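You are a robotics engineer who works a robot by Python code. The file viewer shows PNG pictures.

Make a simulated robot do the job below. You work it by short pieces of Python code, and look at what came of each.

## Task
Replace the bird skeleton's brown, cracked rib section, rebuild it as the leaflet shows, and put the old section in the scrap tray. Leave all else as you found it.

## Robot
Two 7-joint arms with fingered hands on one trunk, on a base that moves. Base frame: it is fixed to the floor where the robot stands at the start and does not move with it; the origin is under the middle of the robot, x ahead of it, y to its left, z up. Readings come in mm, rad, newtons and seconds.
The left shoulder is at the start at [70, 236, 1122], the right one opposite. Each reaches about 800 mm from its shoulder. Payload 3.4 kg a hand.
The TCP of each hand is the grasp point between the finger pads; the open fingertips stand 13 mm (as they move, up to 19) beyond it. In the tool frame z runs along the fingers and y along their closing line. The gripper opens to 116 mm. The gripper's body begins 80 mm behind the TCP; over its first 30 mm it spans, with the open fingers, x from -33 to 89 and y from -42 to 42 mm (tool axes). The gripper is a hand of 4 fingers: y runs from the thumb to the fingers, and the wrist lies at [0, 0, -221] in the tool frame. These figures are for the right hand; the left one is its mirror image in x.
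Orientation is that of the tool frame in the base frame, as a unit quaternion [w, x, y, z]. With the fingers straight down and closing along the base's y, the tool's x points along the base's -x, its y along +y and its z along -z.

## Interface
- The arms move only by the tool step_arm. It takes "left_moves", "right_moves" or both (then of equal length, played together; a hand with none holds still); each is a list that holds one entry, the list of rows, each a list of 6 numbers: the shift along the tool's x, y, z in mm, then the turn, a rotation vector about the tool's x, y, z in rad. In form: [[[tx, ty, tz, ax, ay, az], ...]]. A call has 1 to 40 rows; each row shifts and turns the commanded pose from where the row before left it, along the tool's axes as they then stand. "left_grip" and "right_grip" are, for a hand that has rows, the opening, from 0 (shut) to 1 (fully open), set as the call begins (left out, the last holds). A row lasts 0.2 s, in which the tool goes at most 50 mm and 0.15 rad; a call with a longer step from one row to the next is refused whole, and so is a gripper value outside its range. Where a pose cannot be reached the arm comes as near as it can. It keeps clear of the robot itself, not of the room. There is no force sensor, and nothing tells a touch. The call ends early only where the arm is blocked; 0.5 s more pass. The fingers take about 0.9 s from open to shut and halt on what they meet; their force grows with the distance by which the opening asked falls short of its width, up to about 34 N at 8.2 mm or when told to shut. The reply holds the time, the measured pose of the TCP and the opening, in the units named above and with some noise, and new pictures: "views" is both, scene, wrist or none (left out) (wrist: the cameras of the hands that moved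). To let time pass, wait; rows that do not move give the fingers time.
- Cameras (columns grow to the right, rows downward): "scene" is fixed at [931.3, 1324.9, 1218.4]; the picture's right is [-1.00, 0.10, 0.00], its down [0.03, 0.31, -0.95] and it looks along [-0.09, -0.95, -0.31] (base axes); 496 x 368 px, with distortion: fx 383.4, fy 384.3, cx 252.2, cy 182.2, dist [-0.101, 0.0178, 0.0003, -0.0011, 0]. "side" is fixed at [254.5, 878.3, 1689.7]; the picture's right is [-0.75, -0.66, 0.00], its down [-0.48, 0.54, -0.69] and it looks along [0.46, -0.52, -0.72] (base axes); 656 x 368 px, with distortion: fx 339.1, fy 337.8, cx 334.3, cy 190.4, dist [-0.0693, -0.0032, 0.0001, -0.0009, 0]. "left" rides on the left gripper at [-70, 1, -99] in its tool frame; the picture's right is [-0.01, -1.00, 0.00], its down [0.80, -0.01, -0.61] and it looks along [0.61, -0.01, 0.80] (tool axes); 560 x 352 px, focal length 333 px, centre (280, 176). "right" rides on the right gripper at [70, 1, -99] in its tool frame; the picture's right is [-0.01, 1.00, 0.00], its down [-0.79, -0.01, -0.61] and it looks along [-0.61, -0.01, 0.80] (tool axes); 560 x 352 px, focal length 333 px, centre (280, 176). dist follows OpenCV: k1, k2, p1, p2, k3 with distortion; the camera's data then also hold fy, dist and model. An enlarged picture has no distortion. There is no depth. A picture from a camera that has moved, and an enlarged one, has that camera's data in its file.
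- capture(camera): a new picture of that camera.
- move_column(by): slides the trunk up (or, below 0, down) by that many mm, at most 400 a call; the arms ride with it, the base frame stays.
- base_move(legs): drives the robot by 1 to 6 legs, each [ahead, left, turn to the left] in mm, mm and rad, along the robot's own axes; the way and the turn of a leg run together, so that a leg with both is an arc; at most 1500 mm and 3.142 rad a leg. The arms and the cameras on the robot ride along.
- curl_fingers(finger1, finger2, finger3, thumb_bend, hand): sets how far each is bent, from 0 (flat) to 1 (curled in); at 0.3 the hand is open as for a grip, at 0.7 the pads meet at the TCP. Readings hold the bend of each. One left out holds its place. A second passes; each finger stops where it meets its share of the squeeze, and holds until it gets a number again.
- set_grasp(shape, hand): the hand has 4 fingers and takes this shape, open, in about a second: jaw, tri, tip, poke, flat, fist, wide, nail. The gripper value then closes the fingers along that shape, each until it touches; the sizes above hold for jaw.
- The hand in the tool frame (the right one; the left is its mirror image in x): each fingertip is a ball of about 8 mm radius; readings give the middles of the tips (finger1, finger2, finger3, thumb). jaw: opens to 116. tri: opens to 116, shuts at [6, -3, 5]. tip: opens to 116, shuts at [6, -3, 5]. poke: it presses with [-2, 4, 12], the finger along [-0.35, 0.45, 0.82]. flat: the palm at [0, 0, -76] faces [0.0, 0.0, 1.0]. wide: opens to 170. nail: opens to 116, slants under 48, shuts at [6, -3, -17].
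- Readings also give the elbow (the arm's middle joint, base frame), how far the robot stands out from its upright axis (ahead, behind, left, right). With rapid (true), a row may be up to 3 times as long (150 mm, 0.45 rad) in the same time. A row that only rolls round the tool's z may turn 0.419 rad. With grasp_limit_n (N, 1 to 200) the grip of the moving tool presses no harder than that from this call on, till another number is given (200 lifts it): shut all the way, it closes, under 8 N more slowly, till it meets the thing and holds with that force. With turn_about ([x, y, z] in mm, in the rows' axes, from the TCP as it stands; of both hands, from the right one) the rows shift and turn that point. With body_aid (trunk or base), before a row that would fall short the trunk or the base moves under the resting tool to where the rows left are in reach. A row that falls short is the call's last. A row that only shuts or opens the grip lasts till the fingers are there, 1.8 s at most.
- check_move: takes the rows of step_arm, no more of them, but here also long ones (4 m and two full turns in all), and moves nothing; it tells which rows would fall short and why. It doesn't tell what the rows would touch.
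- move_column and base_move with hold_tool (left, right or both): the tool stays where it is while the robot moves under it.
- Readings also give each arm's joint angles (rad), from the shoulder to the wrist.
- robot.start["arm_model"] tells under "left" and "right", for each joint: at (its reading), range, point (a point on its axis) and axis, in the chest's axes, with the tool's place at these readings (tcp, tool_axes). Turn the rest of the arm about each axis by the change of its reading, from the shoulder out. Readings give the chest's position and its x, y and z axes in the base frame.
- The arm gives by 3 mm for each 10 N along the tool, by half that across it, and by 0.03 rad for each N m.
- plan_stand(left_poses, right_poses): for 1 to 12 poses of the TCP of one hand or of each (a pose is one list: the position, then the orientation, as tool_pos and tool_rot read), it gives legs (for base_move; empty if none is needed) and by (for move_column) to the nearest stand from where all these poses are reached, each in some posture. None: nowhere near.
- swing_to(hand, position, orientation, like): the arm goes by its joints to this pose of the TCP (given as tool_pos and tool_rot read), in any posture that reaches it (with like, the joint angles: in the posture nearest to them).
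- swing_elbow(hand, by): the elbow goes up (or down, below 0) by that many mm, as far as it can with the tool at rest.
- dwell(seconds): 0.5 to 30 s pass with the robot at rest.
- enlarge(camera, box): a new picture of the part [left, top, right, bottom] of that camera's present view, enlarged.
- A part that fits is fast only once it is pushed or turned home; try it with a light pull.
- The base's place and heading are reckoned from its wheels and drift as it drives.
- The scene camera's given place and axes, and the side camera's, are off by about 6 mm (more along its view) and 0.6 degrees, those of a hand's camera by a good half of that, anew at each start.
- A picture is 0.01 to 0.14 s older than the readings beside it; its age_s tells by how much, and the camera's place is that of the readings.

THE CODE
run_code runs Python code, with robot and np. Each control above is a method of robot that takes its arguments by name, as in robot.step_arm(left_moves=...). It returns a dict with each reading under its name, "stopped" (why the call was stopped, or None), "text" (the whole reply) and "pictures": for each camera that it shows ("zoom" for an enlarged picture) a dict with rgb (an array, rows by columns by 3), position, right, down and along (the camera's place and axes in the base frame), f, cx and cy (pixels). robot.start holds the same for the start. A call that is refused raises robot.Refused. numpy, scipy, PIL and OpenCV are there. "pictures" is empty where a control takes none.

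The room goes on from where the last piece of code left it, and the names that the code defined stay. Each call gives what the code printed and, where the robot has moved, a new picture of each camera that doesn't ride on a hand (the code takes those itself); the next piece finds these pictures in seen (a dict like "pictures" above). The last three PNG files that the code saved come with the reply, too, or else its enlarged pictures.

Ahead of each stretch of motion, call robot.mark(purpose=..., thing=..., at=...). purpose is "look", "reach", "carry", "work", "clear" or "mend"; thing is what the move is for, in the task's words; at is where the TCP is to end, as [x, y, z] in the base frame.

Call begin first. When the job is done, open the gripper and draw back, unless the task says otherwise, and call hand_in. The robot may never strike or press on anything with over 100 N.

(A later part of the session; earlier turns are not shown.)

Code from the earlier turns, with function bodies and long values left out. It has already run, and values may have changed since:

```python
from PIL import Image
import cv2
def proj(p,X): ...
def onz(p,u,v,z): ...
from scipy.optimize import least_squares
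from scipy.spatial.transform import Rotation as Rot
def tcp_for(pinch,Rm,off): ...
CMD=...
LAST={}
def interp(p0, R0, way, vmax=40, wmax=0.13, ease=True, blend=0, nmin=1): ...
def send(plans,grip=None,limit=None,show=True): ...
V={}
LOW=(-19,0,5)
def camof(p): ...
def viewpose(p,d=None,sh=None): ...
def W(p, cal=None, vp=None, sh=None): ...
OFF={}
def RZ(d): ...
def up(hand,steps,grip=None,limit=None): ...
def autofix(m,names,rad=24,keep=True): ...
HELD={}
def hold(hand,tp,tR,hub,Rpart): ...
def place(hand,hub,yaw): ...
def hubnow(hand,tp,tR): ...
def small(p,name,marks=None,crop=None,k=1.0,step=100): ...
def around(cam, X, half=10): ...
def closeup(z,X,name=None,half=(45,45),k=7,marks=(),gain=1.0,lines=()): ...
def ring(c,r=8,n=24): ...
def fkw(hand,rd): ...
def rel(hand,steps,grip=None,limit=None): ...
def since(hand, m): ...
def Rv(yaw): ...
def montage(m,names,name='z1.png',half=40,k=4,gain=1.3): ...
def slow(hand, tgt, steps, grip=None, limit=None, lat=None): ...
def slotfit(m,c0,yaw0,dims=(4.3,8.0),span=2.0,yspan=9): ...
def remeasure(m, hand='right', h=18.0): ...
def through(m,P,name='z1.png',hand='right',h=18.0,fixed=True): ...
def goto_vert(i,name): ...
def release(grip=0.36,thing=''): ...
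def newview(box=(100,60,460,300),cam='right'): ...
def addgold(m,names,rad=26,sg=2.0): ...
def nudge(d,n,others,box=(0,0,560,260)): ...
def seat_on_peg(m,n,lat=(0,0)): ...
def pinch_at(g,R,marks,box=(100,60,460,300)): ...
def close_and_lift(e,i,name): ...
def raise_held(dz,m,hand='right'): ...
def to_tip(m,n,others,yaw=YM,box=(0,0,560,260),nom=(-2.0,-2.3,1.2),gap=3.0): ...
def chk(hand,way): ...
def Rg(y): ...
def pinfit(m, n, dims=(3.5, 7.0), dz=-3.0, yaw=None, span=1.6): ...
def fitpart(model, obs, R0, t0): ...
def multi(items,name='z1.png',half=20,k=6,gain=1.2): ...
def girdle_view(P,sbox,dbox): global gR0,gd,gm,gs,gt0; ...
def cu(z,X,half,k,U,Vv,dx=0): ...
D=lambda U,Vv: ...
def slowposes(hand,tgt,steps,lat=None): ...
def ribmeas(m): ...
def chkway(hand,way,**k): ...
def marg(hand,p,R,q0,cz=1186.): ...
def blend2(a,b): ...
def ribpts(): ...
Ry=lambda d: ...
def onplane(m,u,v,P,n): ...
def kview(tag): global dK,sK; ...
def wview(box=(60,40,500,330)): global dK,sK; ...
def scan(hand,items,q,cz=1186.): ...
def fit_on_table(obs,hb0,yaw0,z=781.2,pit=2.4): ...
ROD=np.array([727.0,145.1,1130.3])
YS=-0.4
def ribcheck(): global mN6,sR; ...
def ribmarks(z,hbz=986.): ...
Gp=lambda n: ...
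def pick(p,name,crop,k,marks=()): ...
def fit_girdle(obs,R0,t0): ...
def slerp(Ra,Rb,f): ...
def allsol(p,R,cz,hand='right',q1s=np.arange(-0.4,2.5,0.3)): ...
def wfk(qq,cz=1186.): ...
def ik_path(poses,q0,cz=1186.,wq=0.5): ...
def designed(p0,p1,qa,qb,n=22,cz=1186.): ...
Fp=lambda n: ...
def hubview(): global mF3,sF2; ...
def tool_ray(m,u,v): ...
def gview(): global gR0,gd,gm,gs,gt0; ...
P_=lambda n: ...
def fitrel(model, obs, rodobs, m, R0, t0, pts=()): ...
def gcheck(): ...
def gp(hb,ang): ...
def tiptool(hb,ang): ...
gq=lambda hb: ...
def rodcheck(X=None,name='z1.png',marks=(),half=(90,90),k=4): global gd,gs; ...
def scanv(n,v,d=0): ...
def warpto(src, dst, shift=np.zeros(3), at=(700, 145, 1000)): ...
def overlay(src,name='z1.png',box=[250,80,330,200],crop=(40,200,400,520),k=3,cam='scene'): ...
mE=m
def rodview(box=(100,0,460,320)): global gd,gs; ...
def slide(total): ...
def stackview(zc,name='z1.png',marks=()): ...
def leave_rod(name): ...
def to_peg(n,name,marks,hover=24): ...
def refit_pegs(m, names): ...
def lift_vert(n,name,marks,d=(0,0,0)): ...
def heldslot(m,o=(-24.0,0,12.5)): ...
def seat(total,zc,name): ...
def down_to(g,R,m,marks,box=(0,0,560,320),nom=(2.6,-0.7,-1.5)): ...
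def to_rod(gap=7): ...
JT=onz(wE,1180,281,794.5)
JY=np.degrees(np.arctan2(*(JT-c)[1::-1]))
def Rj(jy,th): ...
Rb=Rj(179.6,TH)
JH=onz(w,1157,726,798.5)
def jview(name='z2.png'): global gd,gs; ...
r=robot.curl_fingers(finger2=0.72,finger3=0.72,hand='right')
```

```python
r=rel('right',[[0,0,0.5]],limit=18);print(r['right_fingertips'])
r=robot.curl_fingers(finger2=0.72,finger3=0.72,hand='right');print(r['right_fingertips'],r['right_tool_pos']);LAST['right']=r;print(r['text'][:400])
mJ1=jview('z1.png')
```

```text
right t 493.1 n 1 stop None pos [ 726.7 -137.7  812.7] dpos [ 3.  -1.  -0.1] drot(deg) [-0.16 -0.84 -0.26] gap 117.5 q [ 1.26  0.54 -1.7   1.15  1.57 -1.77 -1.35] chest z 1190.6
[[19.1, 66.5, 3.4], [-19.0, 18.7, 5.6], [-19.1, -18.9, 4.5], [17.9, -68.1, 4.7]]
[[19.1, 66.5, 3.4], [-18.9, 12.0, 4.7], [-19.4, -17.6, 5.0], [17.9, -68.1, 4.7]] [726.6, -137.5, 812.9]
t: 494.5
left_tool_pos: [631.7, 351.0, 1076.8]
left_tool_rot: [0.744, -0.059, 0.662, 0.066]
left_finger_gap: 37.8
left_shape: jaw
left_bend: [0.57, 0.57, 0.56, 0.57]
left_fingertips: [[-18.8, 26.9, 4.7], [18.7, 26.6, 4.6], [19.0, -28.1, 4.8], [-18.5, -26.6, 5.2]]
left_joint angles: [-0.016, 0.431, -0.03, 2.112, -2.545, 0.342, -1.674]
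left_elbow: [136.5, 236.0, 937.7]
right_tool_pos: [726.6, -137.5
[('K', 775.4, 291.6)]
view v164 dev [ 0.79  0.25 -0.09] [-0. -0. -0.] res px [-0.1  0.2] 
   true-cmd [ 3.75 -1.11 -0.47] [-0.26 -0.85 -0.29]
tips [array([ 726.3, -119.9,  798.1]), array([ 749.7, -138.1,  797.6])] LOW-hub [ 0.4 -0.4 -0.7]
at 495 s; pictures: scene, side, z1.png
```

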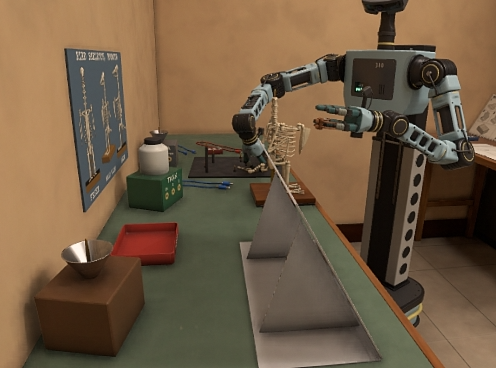

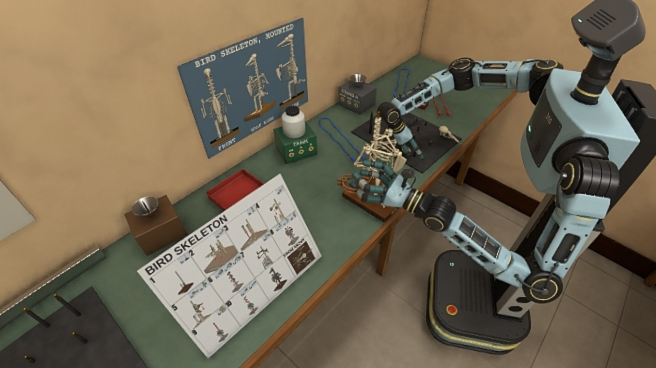

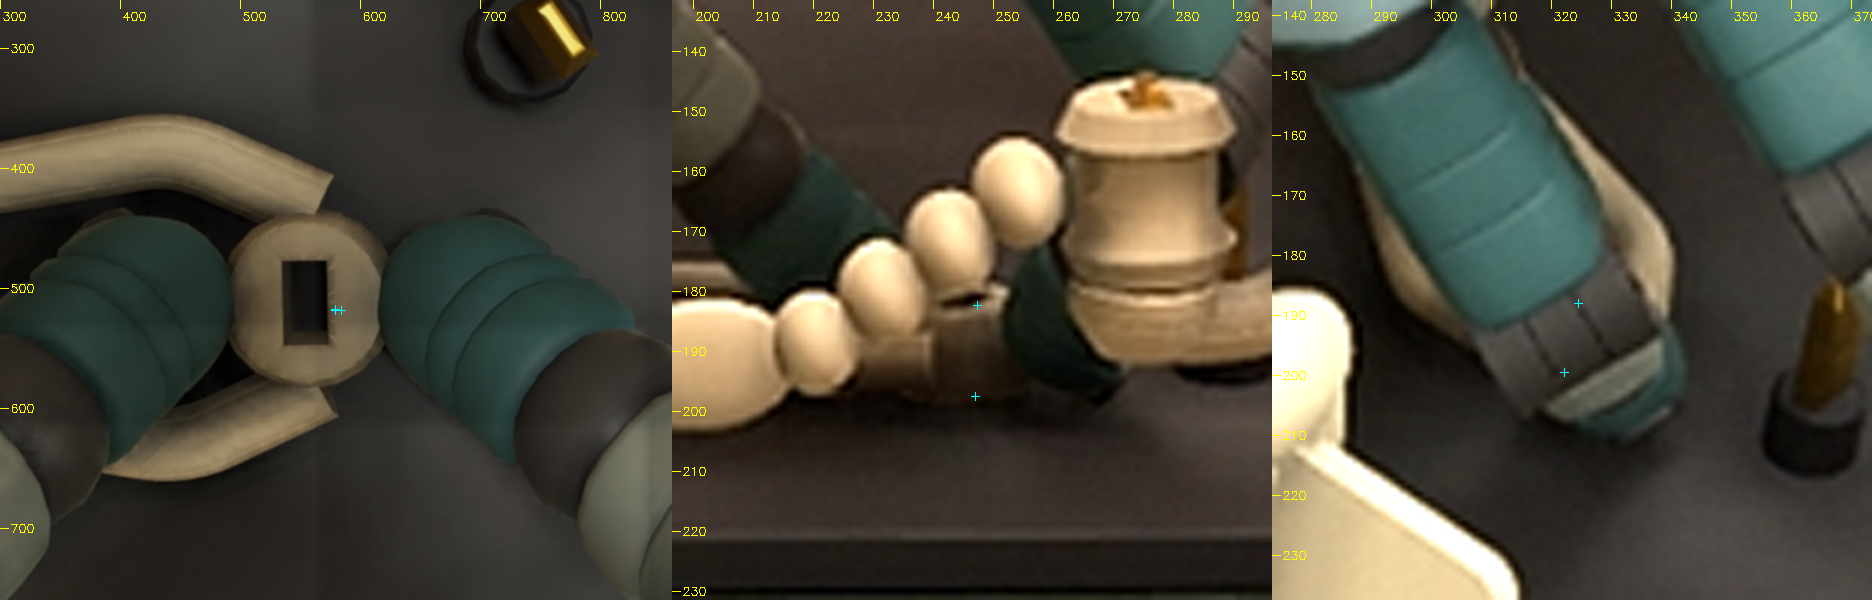

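```python
r=robot.curl_fingers(finger2=0.74,finger3=0.74,hand='right');print(r['right_fingertips']);LAST['right']=r
mJ1=jview('z1.png')
if r['right_fingertips'][1][1]-r['right_fingertips'][2][1]<29.5:
    robot.mark(purpose='carry',thing='jaw',at=tcp_for(ROD+[0,0,15],Rb,LOW).round().tolist())
    r=up('right',[1.5,3,4,3.5]);print(r['right_fingertips'])
    mJ2=jview('z2.png')
    Image.fromarray(blend2(mJ1,mJ2)).save('z3.png')
```

```text
[[19.1, 66.5, 3.4], [-18.7, 10.2, 3.3], [-19.2, -17.6, 5.3], [17.9, -68.1, 4.7]]
[('K', 765.0, 288.8)]
view v165 dev [ 1.58 -0.36 -0.18] [-0. -0.  0.] res px [-0.3  0.1] 
   true-cmd [ 3.14 -0.26 -0.56] [-0.18 -0.63 -0.26]
tips [array([ 727.4, -119.7,  799.3]), array([ 748.8, -137.5,  797.3])] LOW-hub [-0.2  0.5 -0.8]
right t 497.1 n 4 stop None pos [ 724.7 -138.   822.4] dpos [ 1.  -1.3 -2.4] drot(deg) [-0.21 -0.5  -0.33] gap 117.5 q [ 1.28  0.56 -1.69  1.19  1.57 -1.79 -1.34] chest z 1190.3
[[19.1, 66.5, 3.4], [-19.0, 8.5, 4.7], [-19.3, -20.5, 6.1], [17.9, -68.1, 4.7]]
[('K', 752.4, 313.9)]
view v166 dev [ 1.28 -0.07 -0.13] [-0. -0. -0.] res px [-0.3  0.2] 
   true-cmd [ 2.19 -2.   -1.97] [-0.22 -0.49 -0.29]
tips [array([ 727.5, -122.9,  808.5]), array([ 749.9, -141.3,  807.1])] LOW-hub [-1.2 -1.2  9.7]
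at 497 s; pictures: scene, side, z1.png, z2.png, z3.png
```

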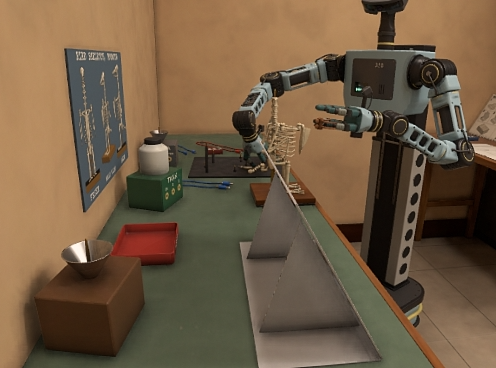

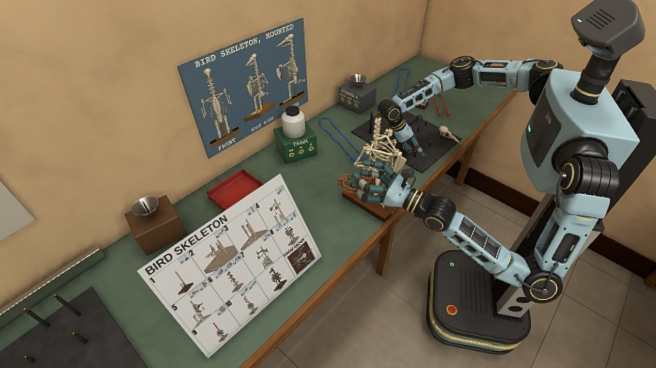

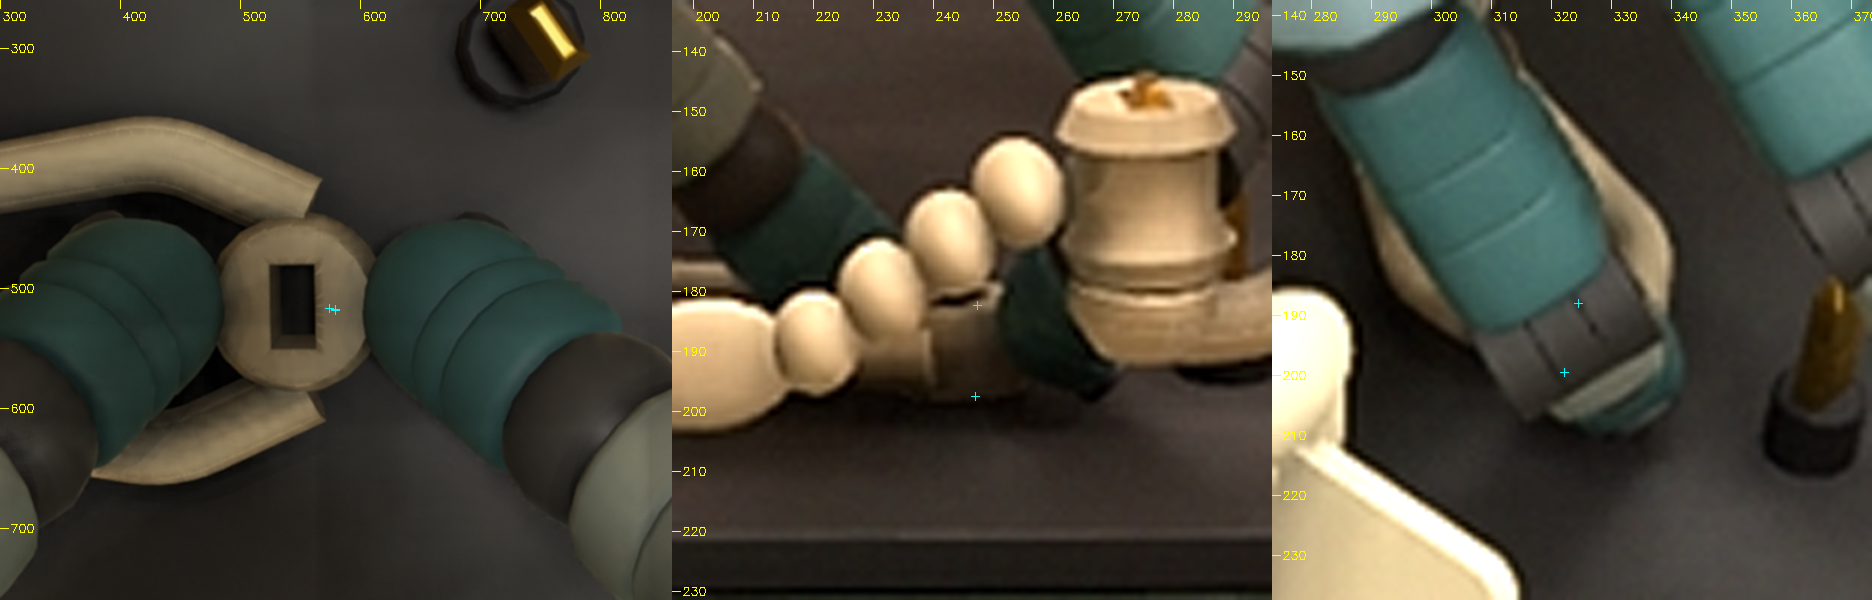

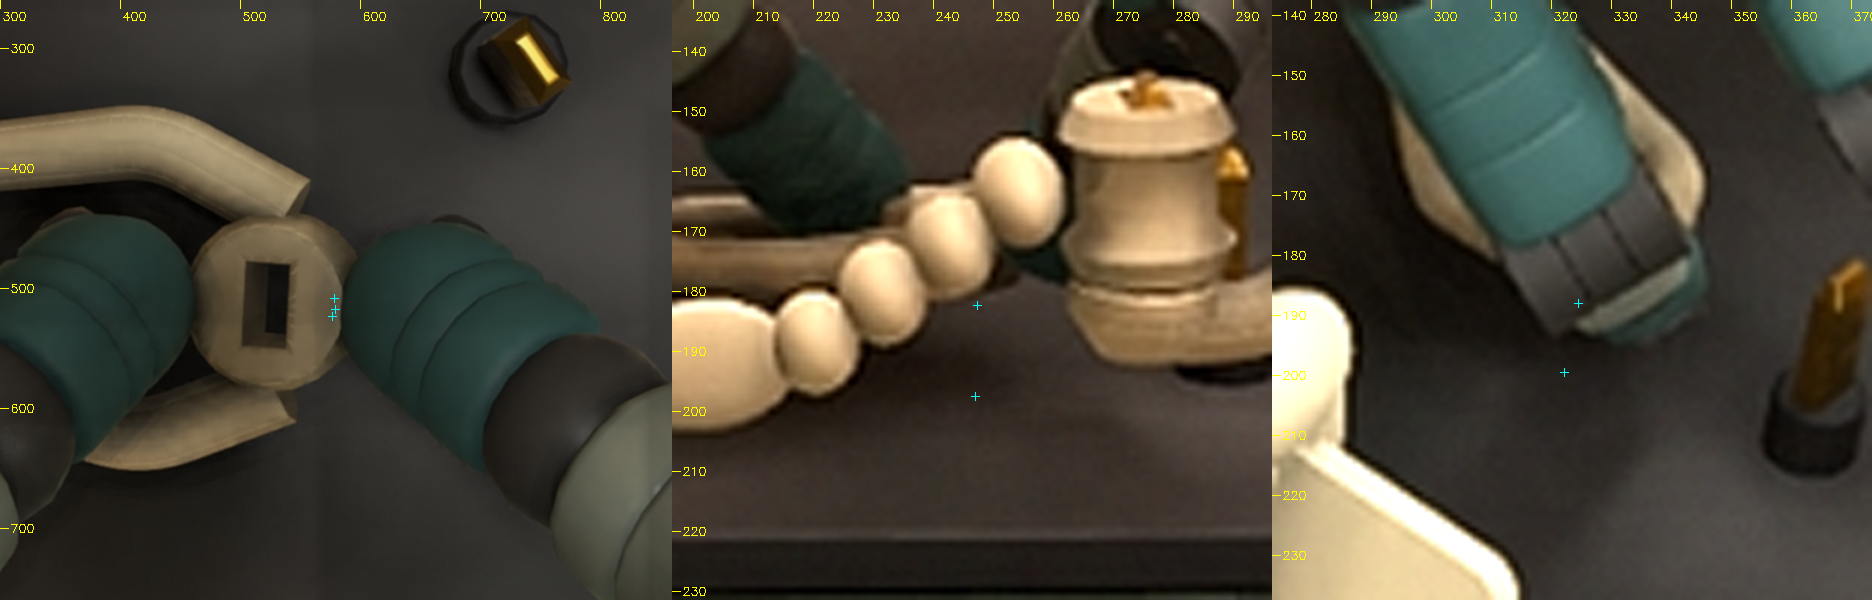

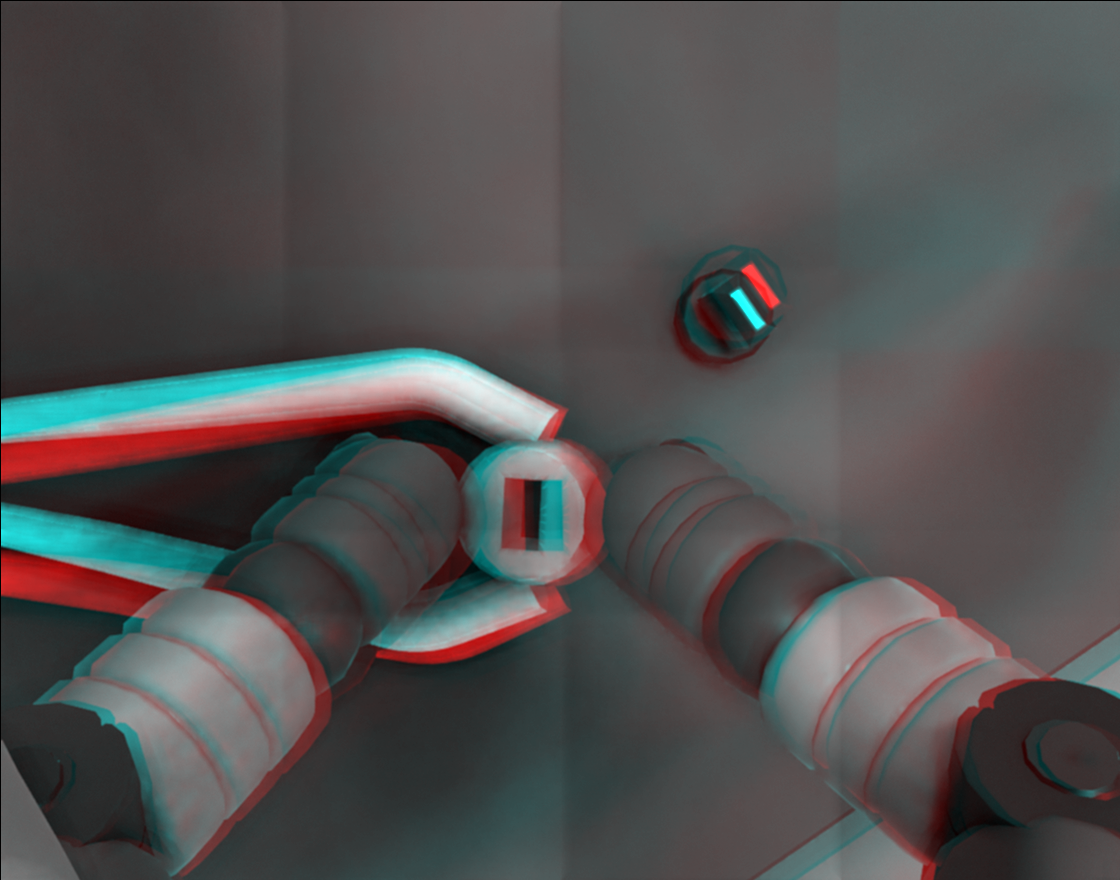

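```python
mj=newview((0,80,400,280));tp,tR=autofix(mj,['K'],rad=22,keep=False)
small(mj,'z1.png',k=1.0,step=50)
Xc=JH+0.5*(JT-JH)+[0,0,8];gs=around('scene',Xc);gd=around('side',Xc)
Image.fromarray(np.hstack([closeup(z,Xc,None,half=(90,60),k=5,gain=1.5,marks=[JH,JT]) for z in(gs,gd)])).save('z2.png')
```

```text
[('K', 1311.7, 233.5)]
view v167 dev [ 1.25  0.01 -0.13] [-0. -0. -0.] res px [-0.3  0.2] 
   true-cmd [ 2.16 -1.92 -1.97] [-0.22 -0.49 -0.29]
at 497 s; pictures: z1.png, z2.png
```

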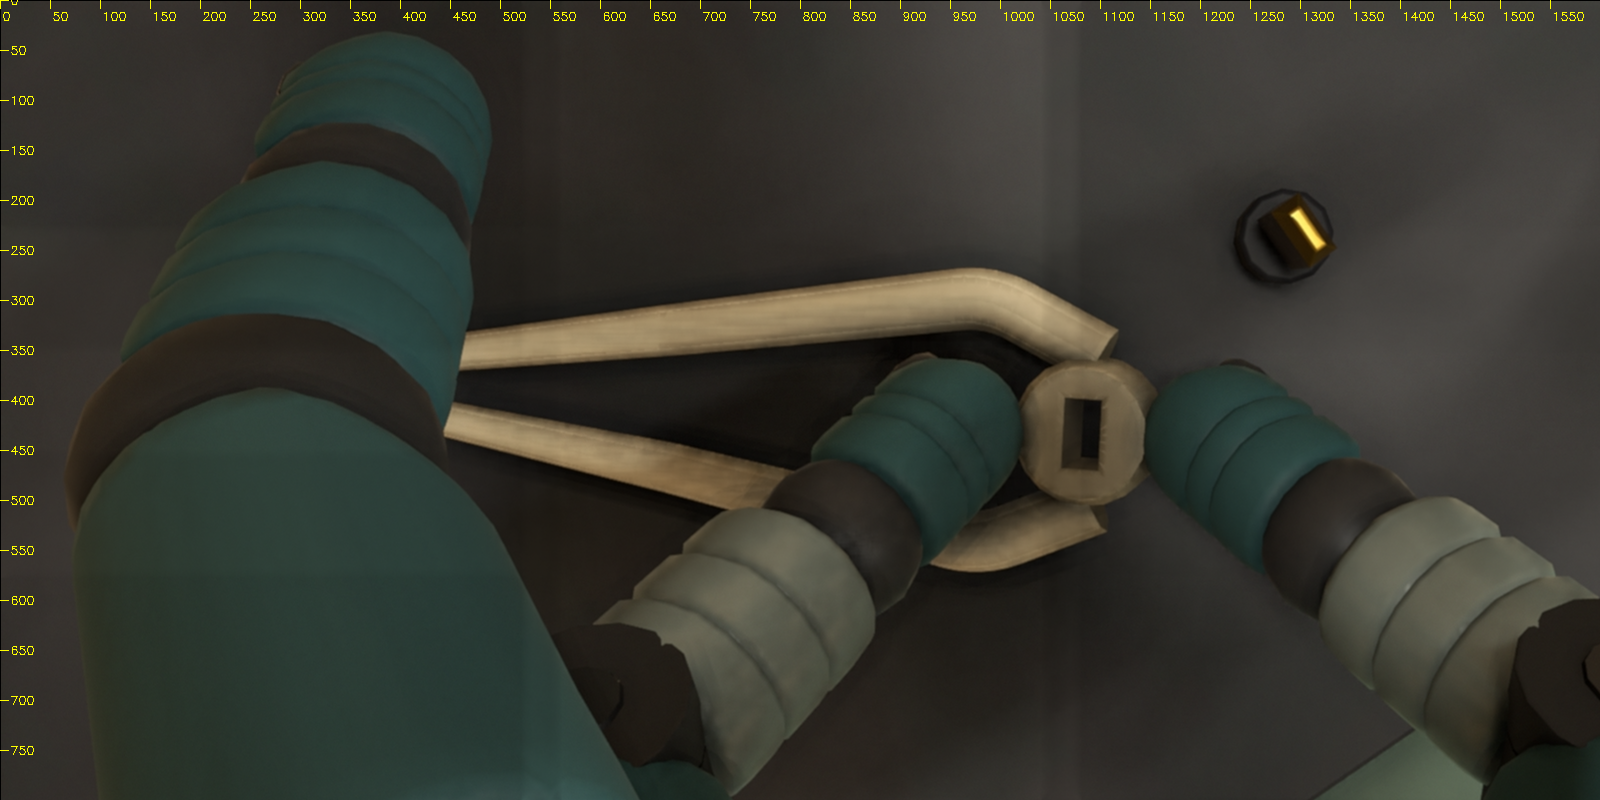

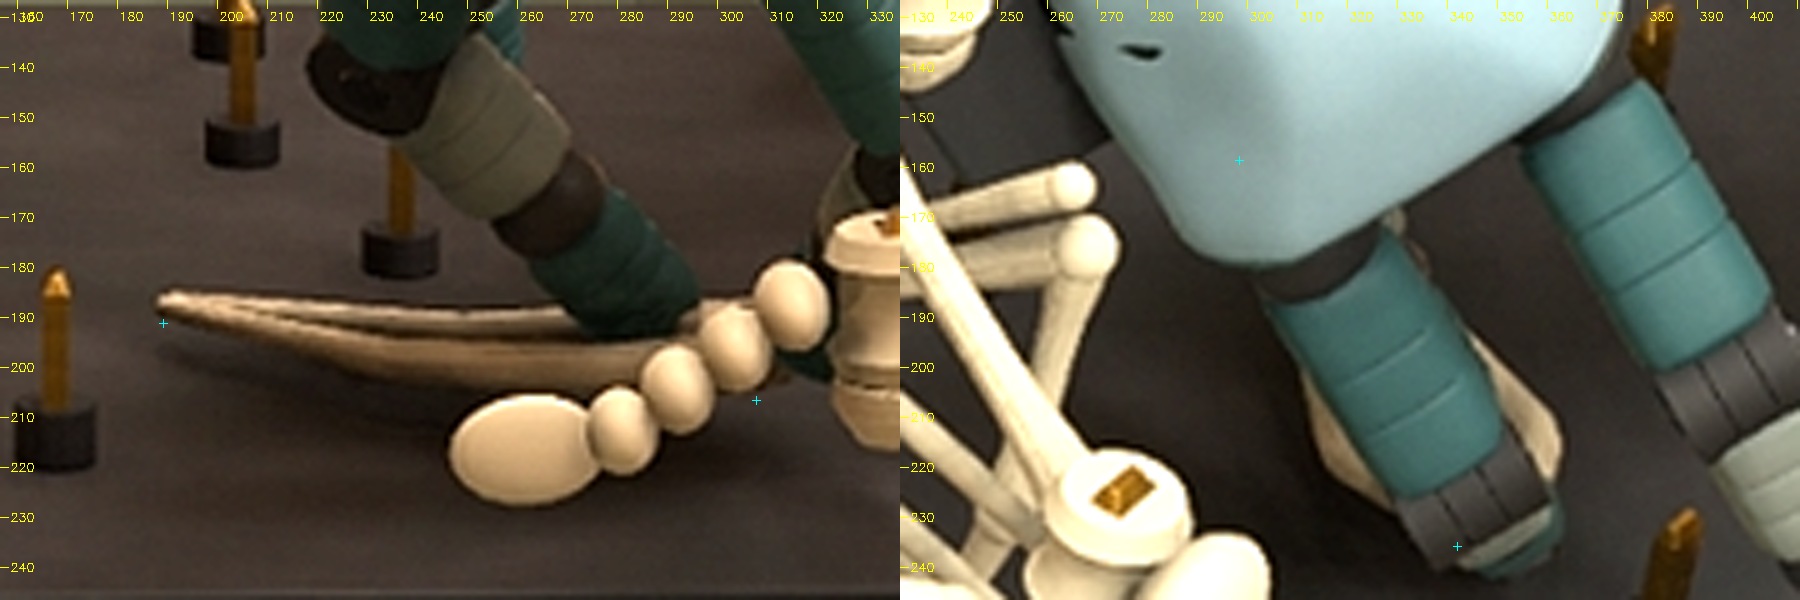

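```python
r=up('right',[2,4,5,3,1,0]);print(r['right_fingertips'],r['right_bend'])
mj2=newview((0,80,400,280));tp,tR=autofix(mj2,['K'],rad=22,keep=False)
Image.fromarray(cv2.resize(blend2(mj,mj2)[200:650,400:1400],None,fx=1.7,fy=1.7)).save('z1.png')
Xc=JH+0.4*(JT-JH)+[0,0,22];gs=around('scene',Xc)
closeup(gs,Xc,'z2.png',half=(90,60),k=7,gain=1.5,marks=[JH,JT]);
```

```text
right t 498.8 n 6 stop None pos [ 726.3 -138.3  838. ] dpos [ 2.6 -1.6 -1.8] drot(deg) [-0.16 -0.35 -0.37] gap 117.5 q [ 1.3   0.58 -1.67  1.22  1.58 -1.82 -1.32] chest z 1190.3
[[19.1, 66.5, 3.4], [-19.0, 8.5, 4.7], [-19.3, -20.5, 6.1], [17.9, -68.1, 4.7]] [0.3, 0.7, 0.61, 0.27]
[('K', 1298.6, 230.5)]
view v168 dev [ 0.37  0.75 -0.01] [ 0. -0. -0.] res px [0.1 0.3] 
   true-cmd [ 3.39 -1.69 -1.1 ] [-0.21 -0.44 -0.33]
at 499 s; pictures: scene, side, z1.png, z2.png
```

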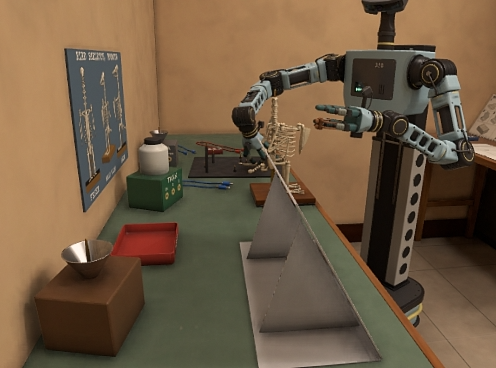

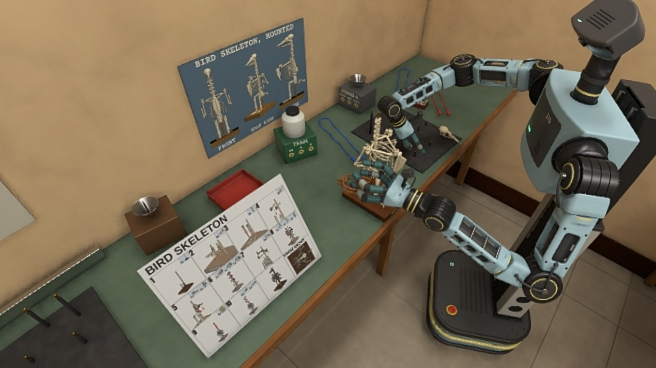

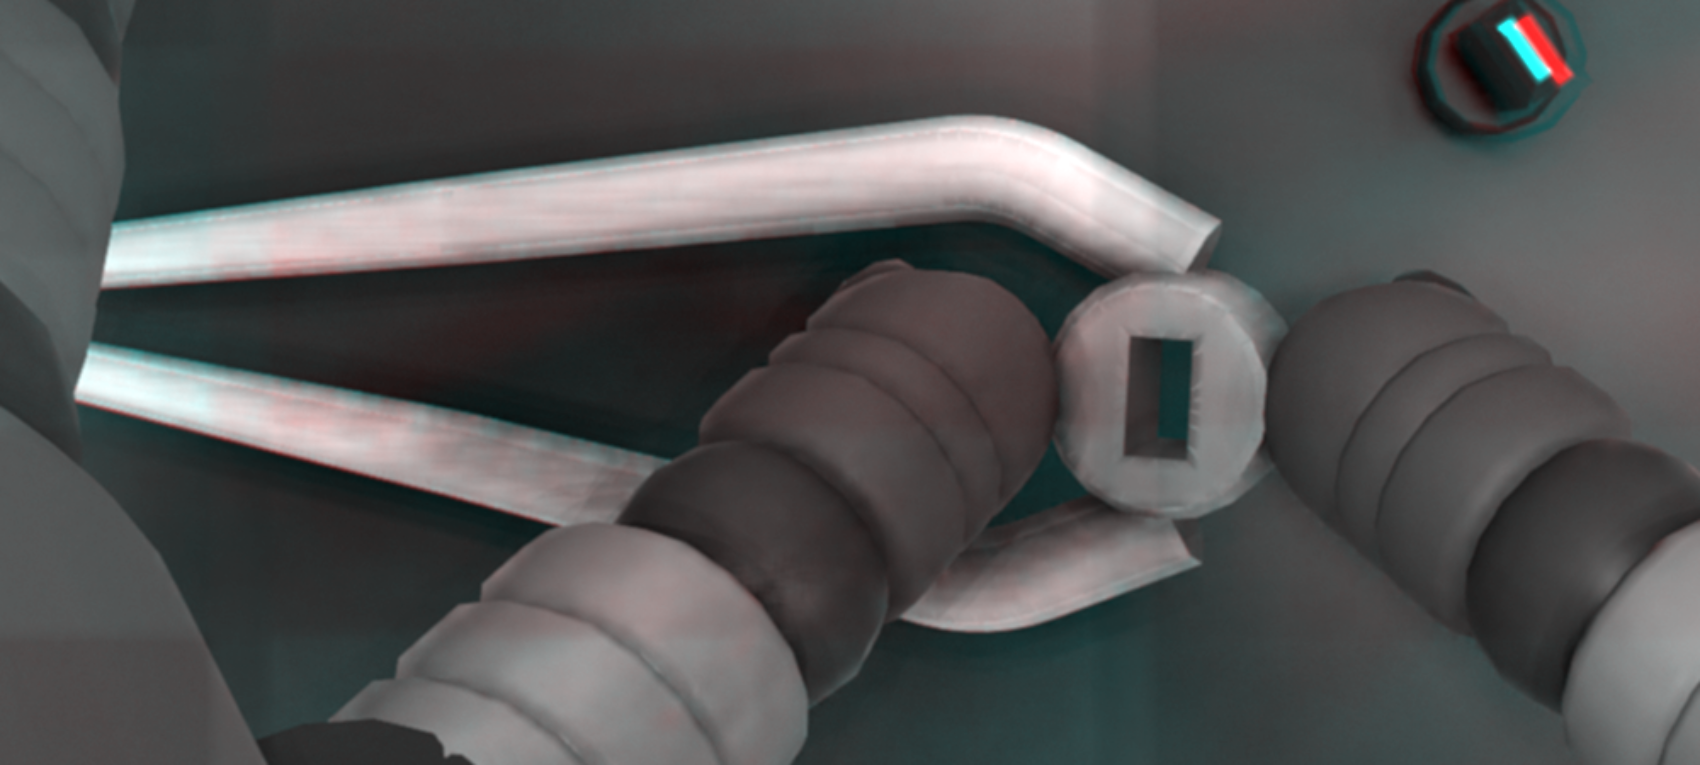

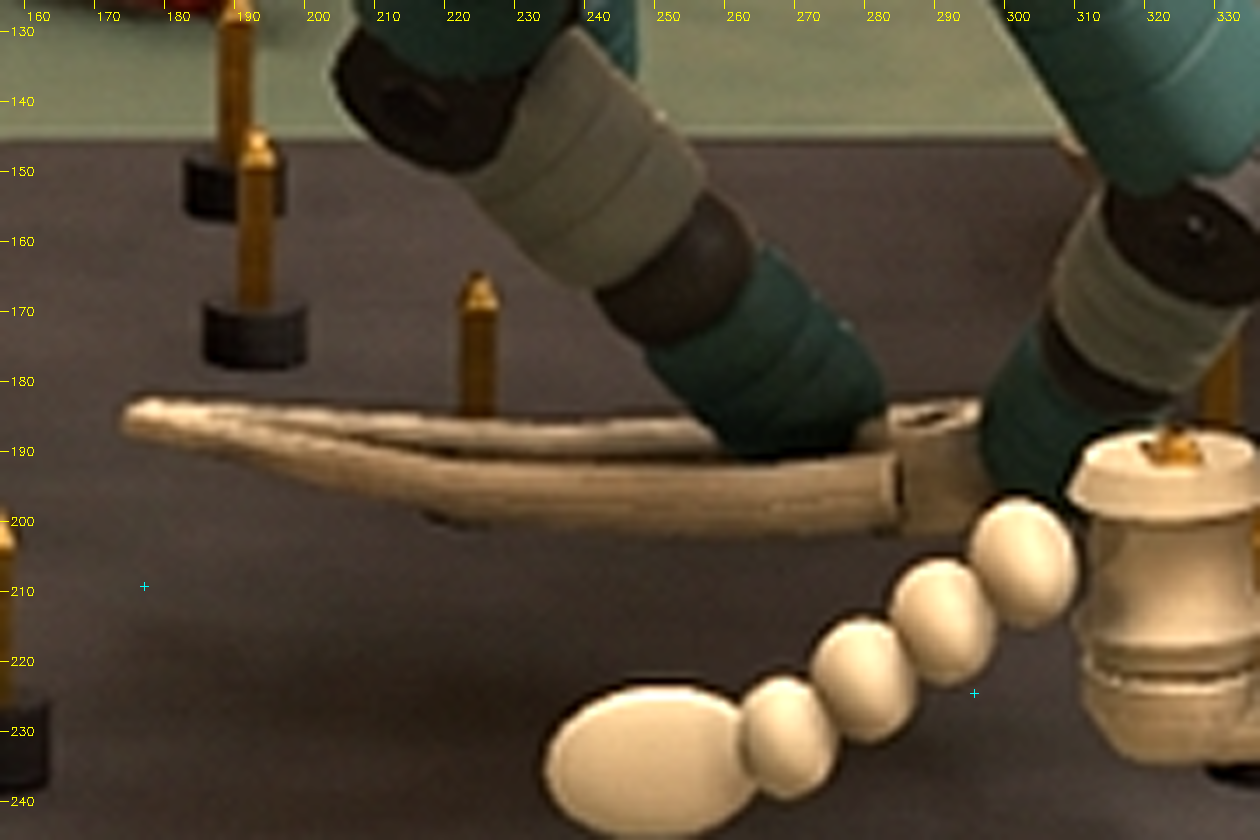

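```python
JM={'top':np.array([0,0,10.4]),'tip':np.array([-94.0,0,6.4])}
# jaw frame: yaw 0 means pointing along -x
w=W(mj2);tp,tR=viewpose(mj2)
def jawfit(m,obs,lines,R0,t0,slot=None):
    # obs: (name,picture,u,v); lines: (picture,u,v) points on the jaw's middle line; slot: inner corner shift in the hand picture
    def f(x):
        R=Rot.from_rotvec(x[:3]).as_matrix()@R0;t=t0+x[3:]
        r=[(proj(W(p),t+R@JM[n])-[u,v])/(0.8 if camof(p) in('scene','side') else 1.5) for n,p,u,v in obs]
        for p,u,v in lines:
            a,b=proj(W(p),t+R@[-20,0,4]),proj(W(p),t+R@[-70,0,4]);d=(b-a)/np.linalg.norm(b-a);r.append([(np.array([u,v])-a)@np.array([-d[1],d[0]])/1.5])
        if slot is not None:
            c=np.array(slot[0],float);r.append((proj(W(m),t+R@(c-[0,0,7.5]))-proj(W(m),t+R@c)-slot[1])/2.0)
        return np.r_[np.concatenate(r),x[:3]/0.3,x[3:]/20]
    s=least_squares(f,np.zeros(6),x_scale=[.01]*3+[1]*3);R=Rot.from_rotvec(s.x[:3]).as_matrix()@R0
    print('res',s.fun[:-6].round(1),'t',(t0+s.x[3:]).round(2),'ypr',Rot.from_matrix(R).as_euler('ZYX',degrees=True).round(2));return R,t0+s.x[3:]
R0=RZ(JY+180);t0=tp+tR@LOW-[0,0,9]
for sy in(1,-1): print(sy,proj(w,t0+R0@[-2,3.8*sy,10.4]))
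Rq,tq=jawfit(mj2,[('top',mj2,1081.5,434.6),('top',gs,290.3,184.8),('tip',gs,175.5,185)],[(mj2,470,385),(mj2,600,392.5),(mj2,750,402)],R0,t0,slot=([-2,3.8,10.4],[21.2,-11.2]))
print(tR.T@(tq-tp))
```

```text
1 [1120.07  403.56]
-1 [1120.78  474.87]
res [ 0.3 -0.2 -2.  -1.1  0.2  0.9 -0.2  0.2 -0.  -4.6 -0.1] t [ 737.98 -132.05  814.61] ypr [138.18  -7.57   5.52]
[-23.01  -4.7   13.72]
at 499 s; pictures: none, as the robot has not moved
```

```python
def zoomslot(m,c,half=60,k=6,gain=2.2,marks=None):
    mm=dict(m);mm['rgb']=(m['rgb'].astype(np.float32)*gain).clip(0,255).astype(np.uint8)
    return small(mm,None,marks=marks,crop=(int(c[0])-half,int(c[1])-half,int(c[0])+half,int(c[1])+half),k=k,step=10)
mJa=V['v163']
Image.fromarray(np.hstack([zoomslot(mJa,(579,514),50),zoomslot(mE,(447,186),50,gain=1.3),zoomslot(mj2,(1081,435),50)])).save('z1.png')
```

```text
at 499 s; pictures: z1.png
```

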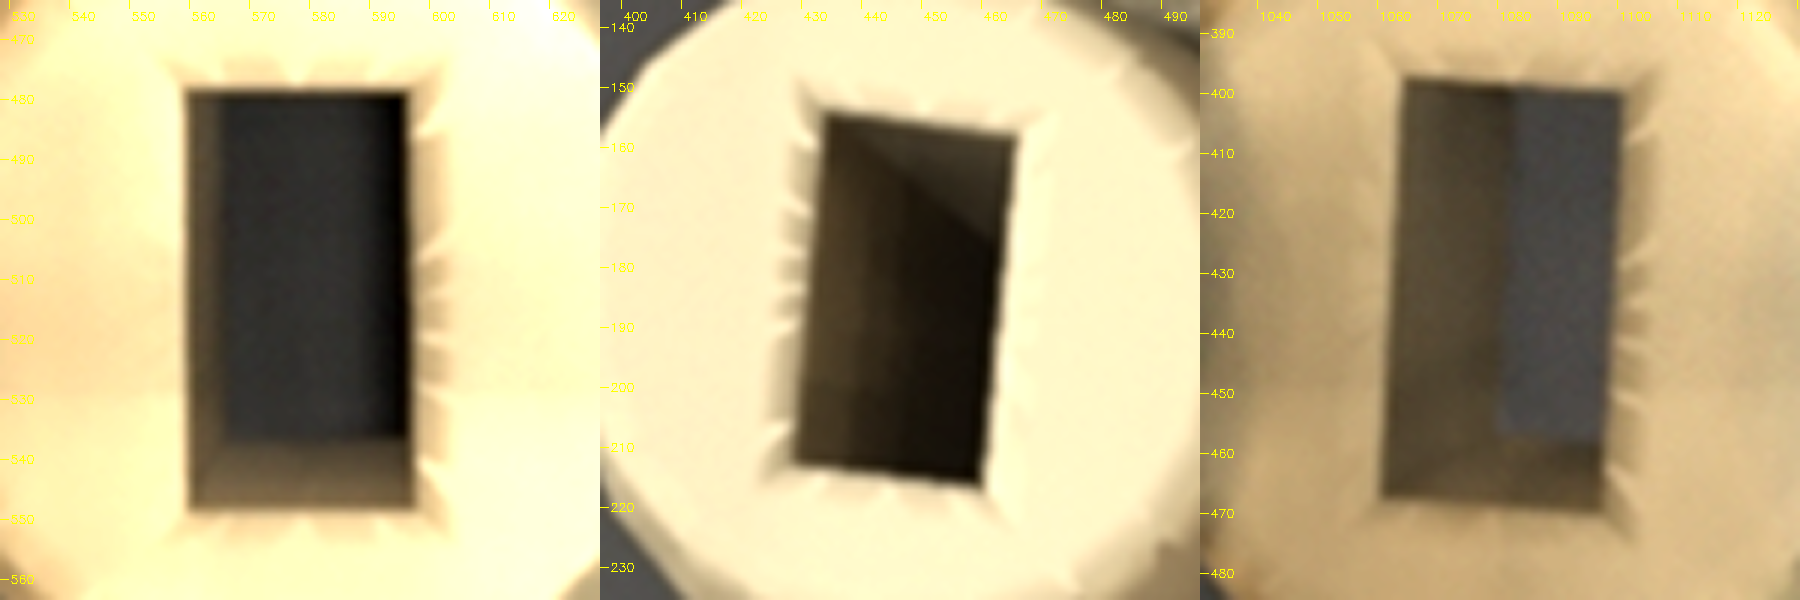

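```python
def cshift(m,uv,ztop,yaw,pitch,roll,d):
    w=W(m);P=onz(w,*uv,ztop);R=Rot.from_euler('ZYX',[yaw,pitch,roll],degrees=True).as_matrix()
    return proj(w,P-R[:,2]*d)-np.array(uv)
s=least_squares(lambda x:cshift(mJa,(559.7,548.7),798.5,JY+180,x[0],0,x[1])-[5.5,-12],[0,8]);print('on mat: pitch, depth',s.x)
dS=s.x[1];pm=s.x[0]
s=least_squares(lambda x:cshift(mj2,(1060.5,467.5),824.8,138.2,x[0],x[1],dS)-[20.3,-10],[0,0]);print('now: pitch, roll',s.x)
for d in(8,10.4):
    s=least_squares(lambda x:cshift(mj2,(1060.5,467.5),824.8,138.2,x[0],x[1],d)-[20.3,-10],[0,0]);s2=least_squares(lambda x:cshift(mJa,(559.7,548.7),798.5,JY+180,x[0],x[1],d)-[5.5,-12],[0,0]);print(d,s.x,s2.x)
```

```text
on mat: pitch, depth [-3.24  9.8 ]
now: pitch, roll [-11.04  -0.39]
8 [-13.91   1.24] [-4.03  1.7 ]
10.4 [-10.31  -0.8 ] [-3.04 -0.43]
at 499 s; pictures: none, as the robot has not moved
```

```python
JM['tip']=np.array([-93.8,0,11.6])
def jawfit(m,obs,lines,R0,t0,slot=None):
    def f(x):
        R=Rot.from_rotvec(x[:3]).as_matrix()@R0;t=t0+x[3:]
        r=[(proj(W(p),t+R@JM[n])-[u,v])/(0.8 if camof(p) in('scene','side') else 1.5) for n,p,u,v in obs]
        for p,u,v in lines:
            a,b=proj(W(p),t+R@[-20,0,5]),proj(W(p),t+R@[-70,0,7]);d=(b-a)/np.linalg.norm(b-a);r.append([(np.array([u,v])-a)@np.array([-d[1],d[0]])/1.5])
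        if slot is not None:
            c=np.array(slot[0],float);r.append((proj(W(m),t+R@(c-[0,0,9.8]))-proj(W(m),t+R@c)-slot[1])/1.0)
        return np.r_[np.concatenate(r),x[:3]/0.3,x[3:]/20]
    s=least_squares(f,np.zeros(6),x_scale=[.01]*3+[1]*3);R=Rot.from_rotvec(s.x[:3]).as_matrix()@R0
    print('res',s.fun[:-6].round(1),'t',(t0+s.x[3:]).round(2),'ypr',Rot.from_matrix(R).as_euler('ZYX',degrees=True).round(2));return R,t0+s.x[3:]
Rq,tq=jawfit(mj2,[('top',mj2,1080.7,434),('top',gs,290.3,184.8),('tip',gs,175.5,185)],[(mj2,470,385),(mj2,600,392.5),(mj2,750,402)],R0,t0,slot=([-2,-3.8,10.4],[20.3,-10]))
tp,tR=viewpose(mj2);hold('right',tp,tR,tq,Rq@Ry(1.0));print(HELD['right'][0])
OFF['right']=(np.array([1.4,-0.7,-1.3]),Rot.from_rotvec(np.radians([0.0,-0.8,-0.7])).as_matrix())
p,R=CMD['right'];print(place('right',ROD+[0,0,20],YS))
def jaw_way(gap):
    hb=np.array([738,-132,815.])
    return [(p+[0,0,60],R),place('right',[745,-120,960],110),place('right',[750,-70,1090],55),place('right',ROD+[8,-110,45],15),place('right',ROD+[2,-30,gap+20],YS),place('right',ROD+[0,0,gap],YS)]
ps=interp(p,R,jaw_way(14),blend=25,wmax=0.11,vmax=32);print(len(ps));chk('right',ps+[place('right',ROD+[0,0,-25],YS)])
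qs=ik_path(ps,np.array(LAST['right']['right_joint angles']));print(np.array([x[0] for x in qs[::3]]+[qs[-1][0]]).round(2))
o,Rr=HELD['right']
for P,Rw in ps[::2]: print((P+Rw@o).round(0),(P+Rw@(o+Rr@JM['tip'])).round(0),(P+Rw@[0,0,-221]).round(0))
```

```text
res [ 0.3 -0.8 -2.  -0.6  0.7  0.4 -0.7  0.4  1.  -1.  -0.3] t [ 738.27 -131.1   814.33] ypr [137.79 -10.45  -0.09]
[-23.94  -4.34  13.45]
(array([ 733.06,  158.61, 1175.11]), array([[ 0.04,  0.98, -0.18],
       [ 0.83,  0.07,  0.55],
       [ 0.55, -0.17, -0.82]]))
27
every row is in reach
[[ 1.36  0.59 -1.71  1.24  1.64 -1.83 -1.32]
 [ 1.61  0.59 -1.89  1.28  1.89 -1.86 -1.17]
 [ 1.82  0.52 -2.1   1.19  2.16 -1.87 -0.93]
 [ 1.94  0.48 -2.23  1.09  2.43 -1.87 -0.73]
 [ 2.02  0.49 -2.24  1.04  2.59 -1.85 -0.46]
 [ 2.06  0.56 -2.15  1.05  2.65 -1.8  -0.11]
 [ 2.08  0.57 -2.02  1.08  2.64 -1.67  0.29]
 [ 2.13  0.54 -1.93  1.12  2.6  -1.51  0.68]
 [ 2.13  0.39 -1.94  1.11  2.53 -1.25  1.05]
 [ 2.07  0.28 -1.92  1.01  2.51 -1.22  1.07]]
[ 735. -129.  830.] [ 805. -192.  825.] [ 800.  -42. 1039.]
[ 736. -128.  882.] [ 803. -194.  878.] [ 803.  -41. 1090.]
[ 740. -124.  919.] [ 793. -202.  922.] [ 817.  -39. 1125.]
[ 743. -119.  955.] [ 779. -206.  966.] [ 830.  -38. 1159.]
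[ 745. -110.  986.] [ 762. -202.  998.] [ 847.  -47. 1189.]
[ 747.  -99. 1015.] [ 743. -193. 1027.] [ 860.  -59. 1218.]
[ 748.  -88. 1045.] [ 724. -179. 1057.] [ 867.  -72. 1248.]
[ 748.  -76. 1074.] [ 706. -160. 1086.] [ 868.  -86. 1277.]
[ 747.  -56. 1102.] [ 687. -129. 1115.] [ 862.  -90. 1305.]
[ 742.  -24. 1129.] [ 668.  -82. 1141.] [ 847.  -82. 1332.]
[ 737.    9. 1155.] [ 653.  -32. 1168.] [ 828.  -69. 1358.]
[ 733.   49. 1174.] [ 641.   27. 1187.] [ 804.  -46. 1377.]
[ 728.  110. 1164.] [ 634.  108. 1177.] [ 778.    3. 1368.]
[ 725.  146. 1146.] [ 632.  145. 1159.] [ 774.   38. 1350.]
at 499 s; pictures: scene, side
```

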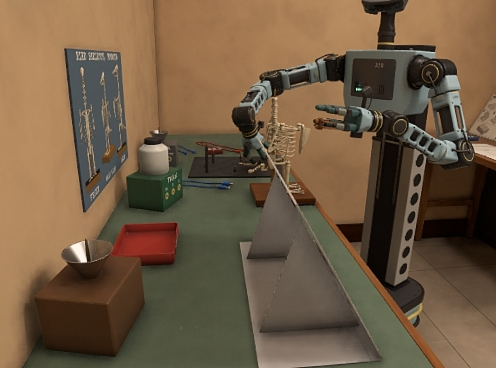

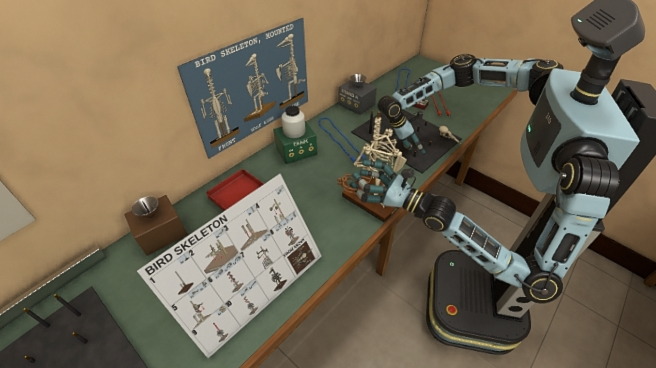

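```python
r=send({'right':ps});print(r['right_fingertips'])
def jrod():
    global gs,gd,jt0,jR0
    m=newview((0,80,400,280));tp,tR=autofix(m,['wingL','wingR','stpin','tailpin'],rad=16,keep=False)
    o,Rr=HELD['right'];jt0=tp+tR@o;jR0=tR@Rr;w=W(m);print('hub-ROD',(jt0-ROD).round(2),Rot.from_matrix(jR0).as_euler('ZYX',degrees=True).round(2))
    top=jt0+jR0@JM['top'];tip=jt0+jR0@Ry(-1)@JM['tip']
    X=(ROD+jt0)/2+[-45,0,4];gs=around('scene',X);gd=around('side',X)
    Image.fromarray(np.vstack([closeup(z,X,None,half=(135,45 if z is gs else 70),k=6,gain=1.2,marks=[ROD,jt0,top,tip]) for z in(gs,gd)])).save('z1.png')
    a=zoomslot(m,proj(w,top),70,k=5,gain=1.3,marks=[proj(w,P) for P in(ROD,jt0,top)])
    b=small(m,None,marks=[proj(w,P) for P in(ROD,jt0,top,tip)],crop=(300,50,1400,750),k=1.0,step=50)
    Image.fromarray(np.hstack([a,b])).save('z2.png')
    for z in(gs,gd,m): print(camof(z),'rod',proj(W(z),ROD).round(1),'top',proj(W(z),top).round(1),'bottom',proj(W(z),jt0).round(1),'tip',proj(W(z),tip).round(1))
    return m
m=jrod()
```

```text
right t 504.7 n 27 stop None pos [ 731.7  158.9 1166.4] dpos [-1.4  0.3 -2.7] drot(deg) [-0.18 -0.72 -0.65] gap 117.5 q [ 1.99  0.33 -1.74  1.07  2.3  -1.25  1.17] chest z 1186.9
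[[19.1, 66.5, 3.4], [-19.1, 4.3, 2.7], [-18.9, -15.0, 5.0], [18.4, -65.7, 5.2]]
[('wingL', 1155.4, 61.2), ('wingR', 1123.0, 676.3), ('stpin', 837.9, 352.7), ('tailpin', 1375.2, 359.8)]
view v169 dev [0.56 0.34 0.4 ] [-0.    0.04 -0.09] res px [ 2.4 -0.5 -0.6  1.7  0.1 -1.3 -1.7 -0. ] 
   true-cmd [-0.93  0.23 -2.5 ] [-0.1  -0.6  -0.73]
hub-ROD [-2.42  0.9  12.85] [-0.43  0.2  -0.1 ]
scene rod [155.3 206.5] top [161.7 159.6] bottom [161.1 180.7] tip [342.7 161.4]
side rod [245.9 173.4] top [253.4 135.5] bottom [251.3 153.7] tip [414.8 208. ]
right rod [1138.3  423. ] top [1082.8  432.9] bottom [1100.3  424.1] tip [304.3 375.7]
at 505 s; pictures: scene, side, z1.png, z2.png
```

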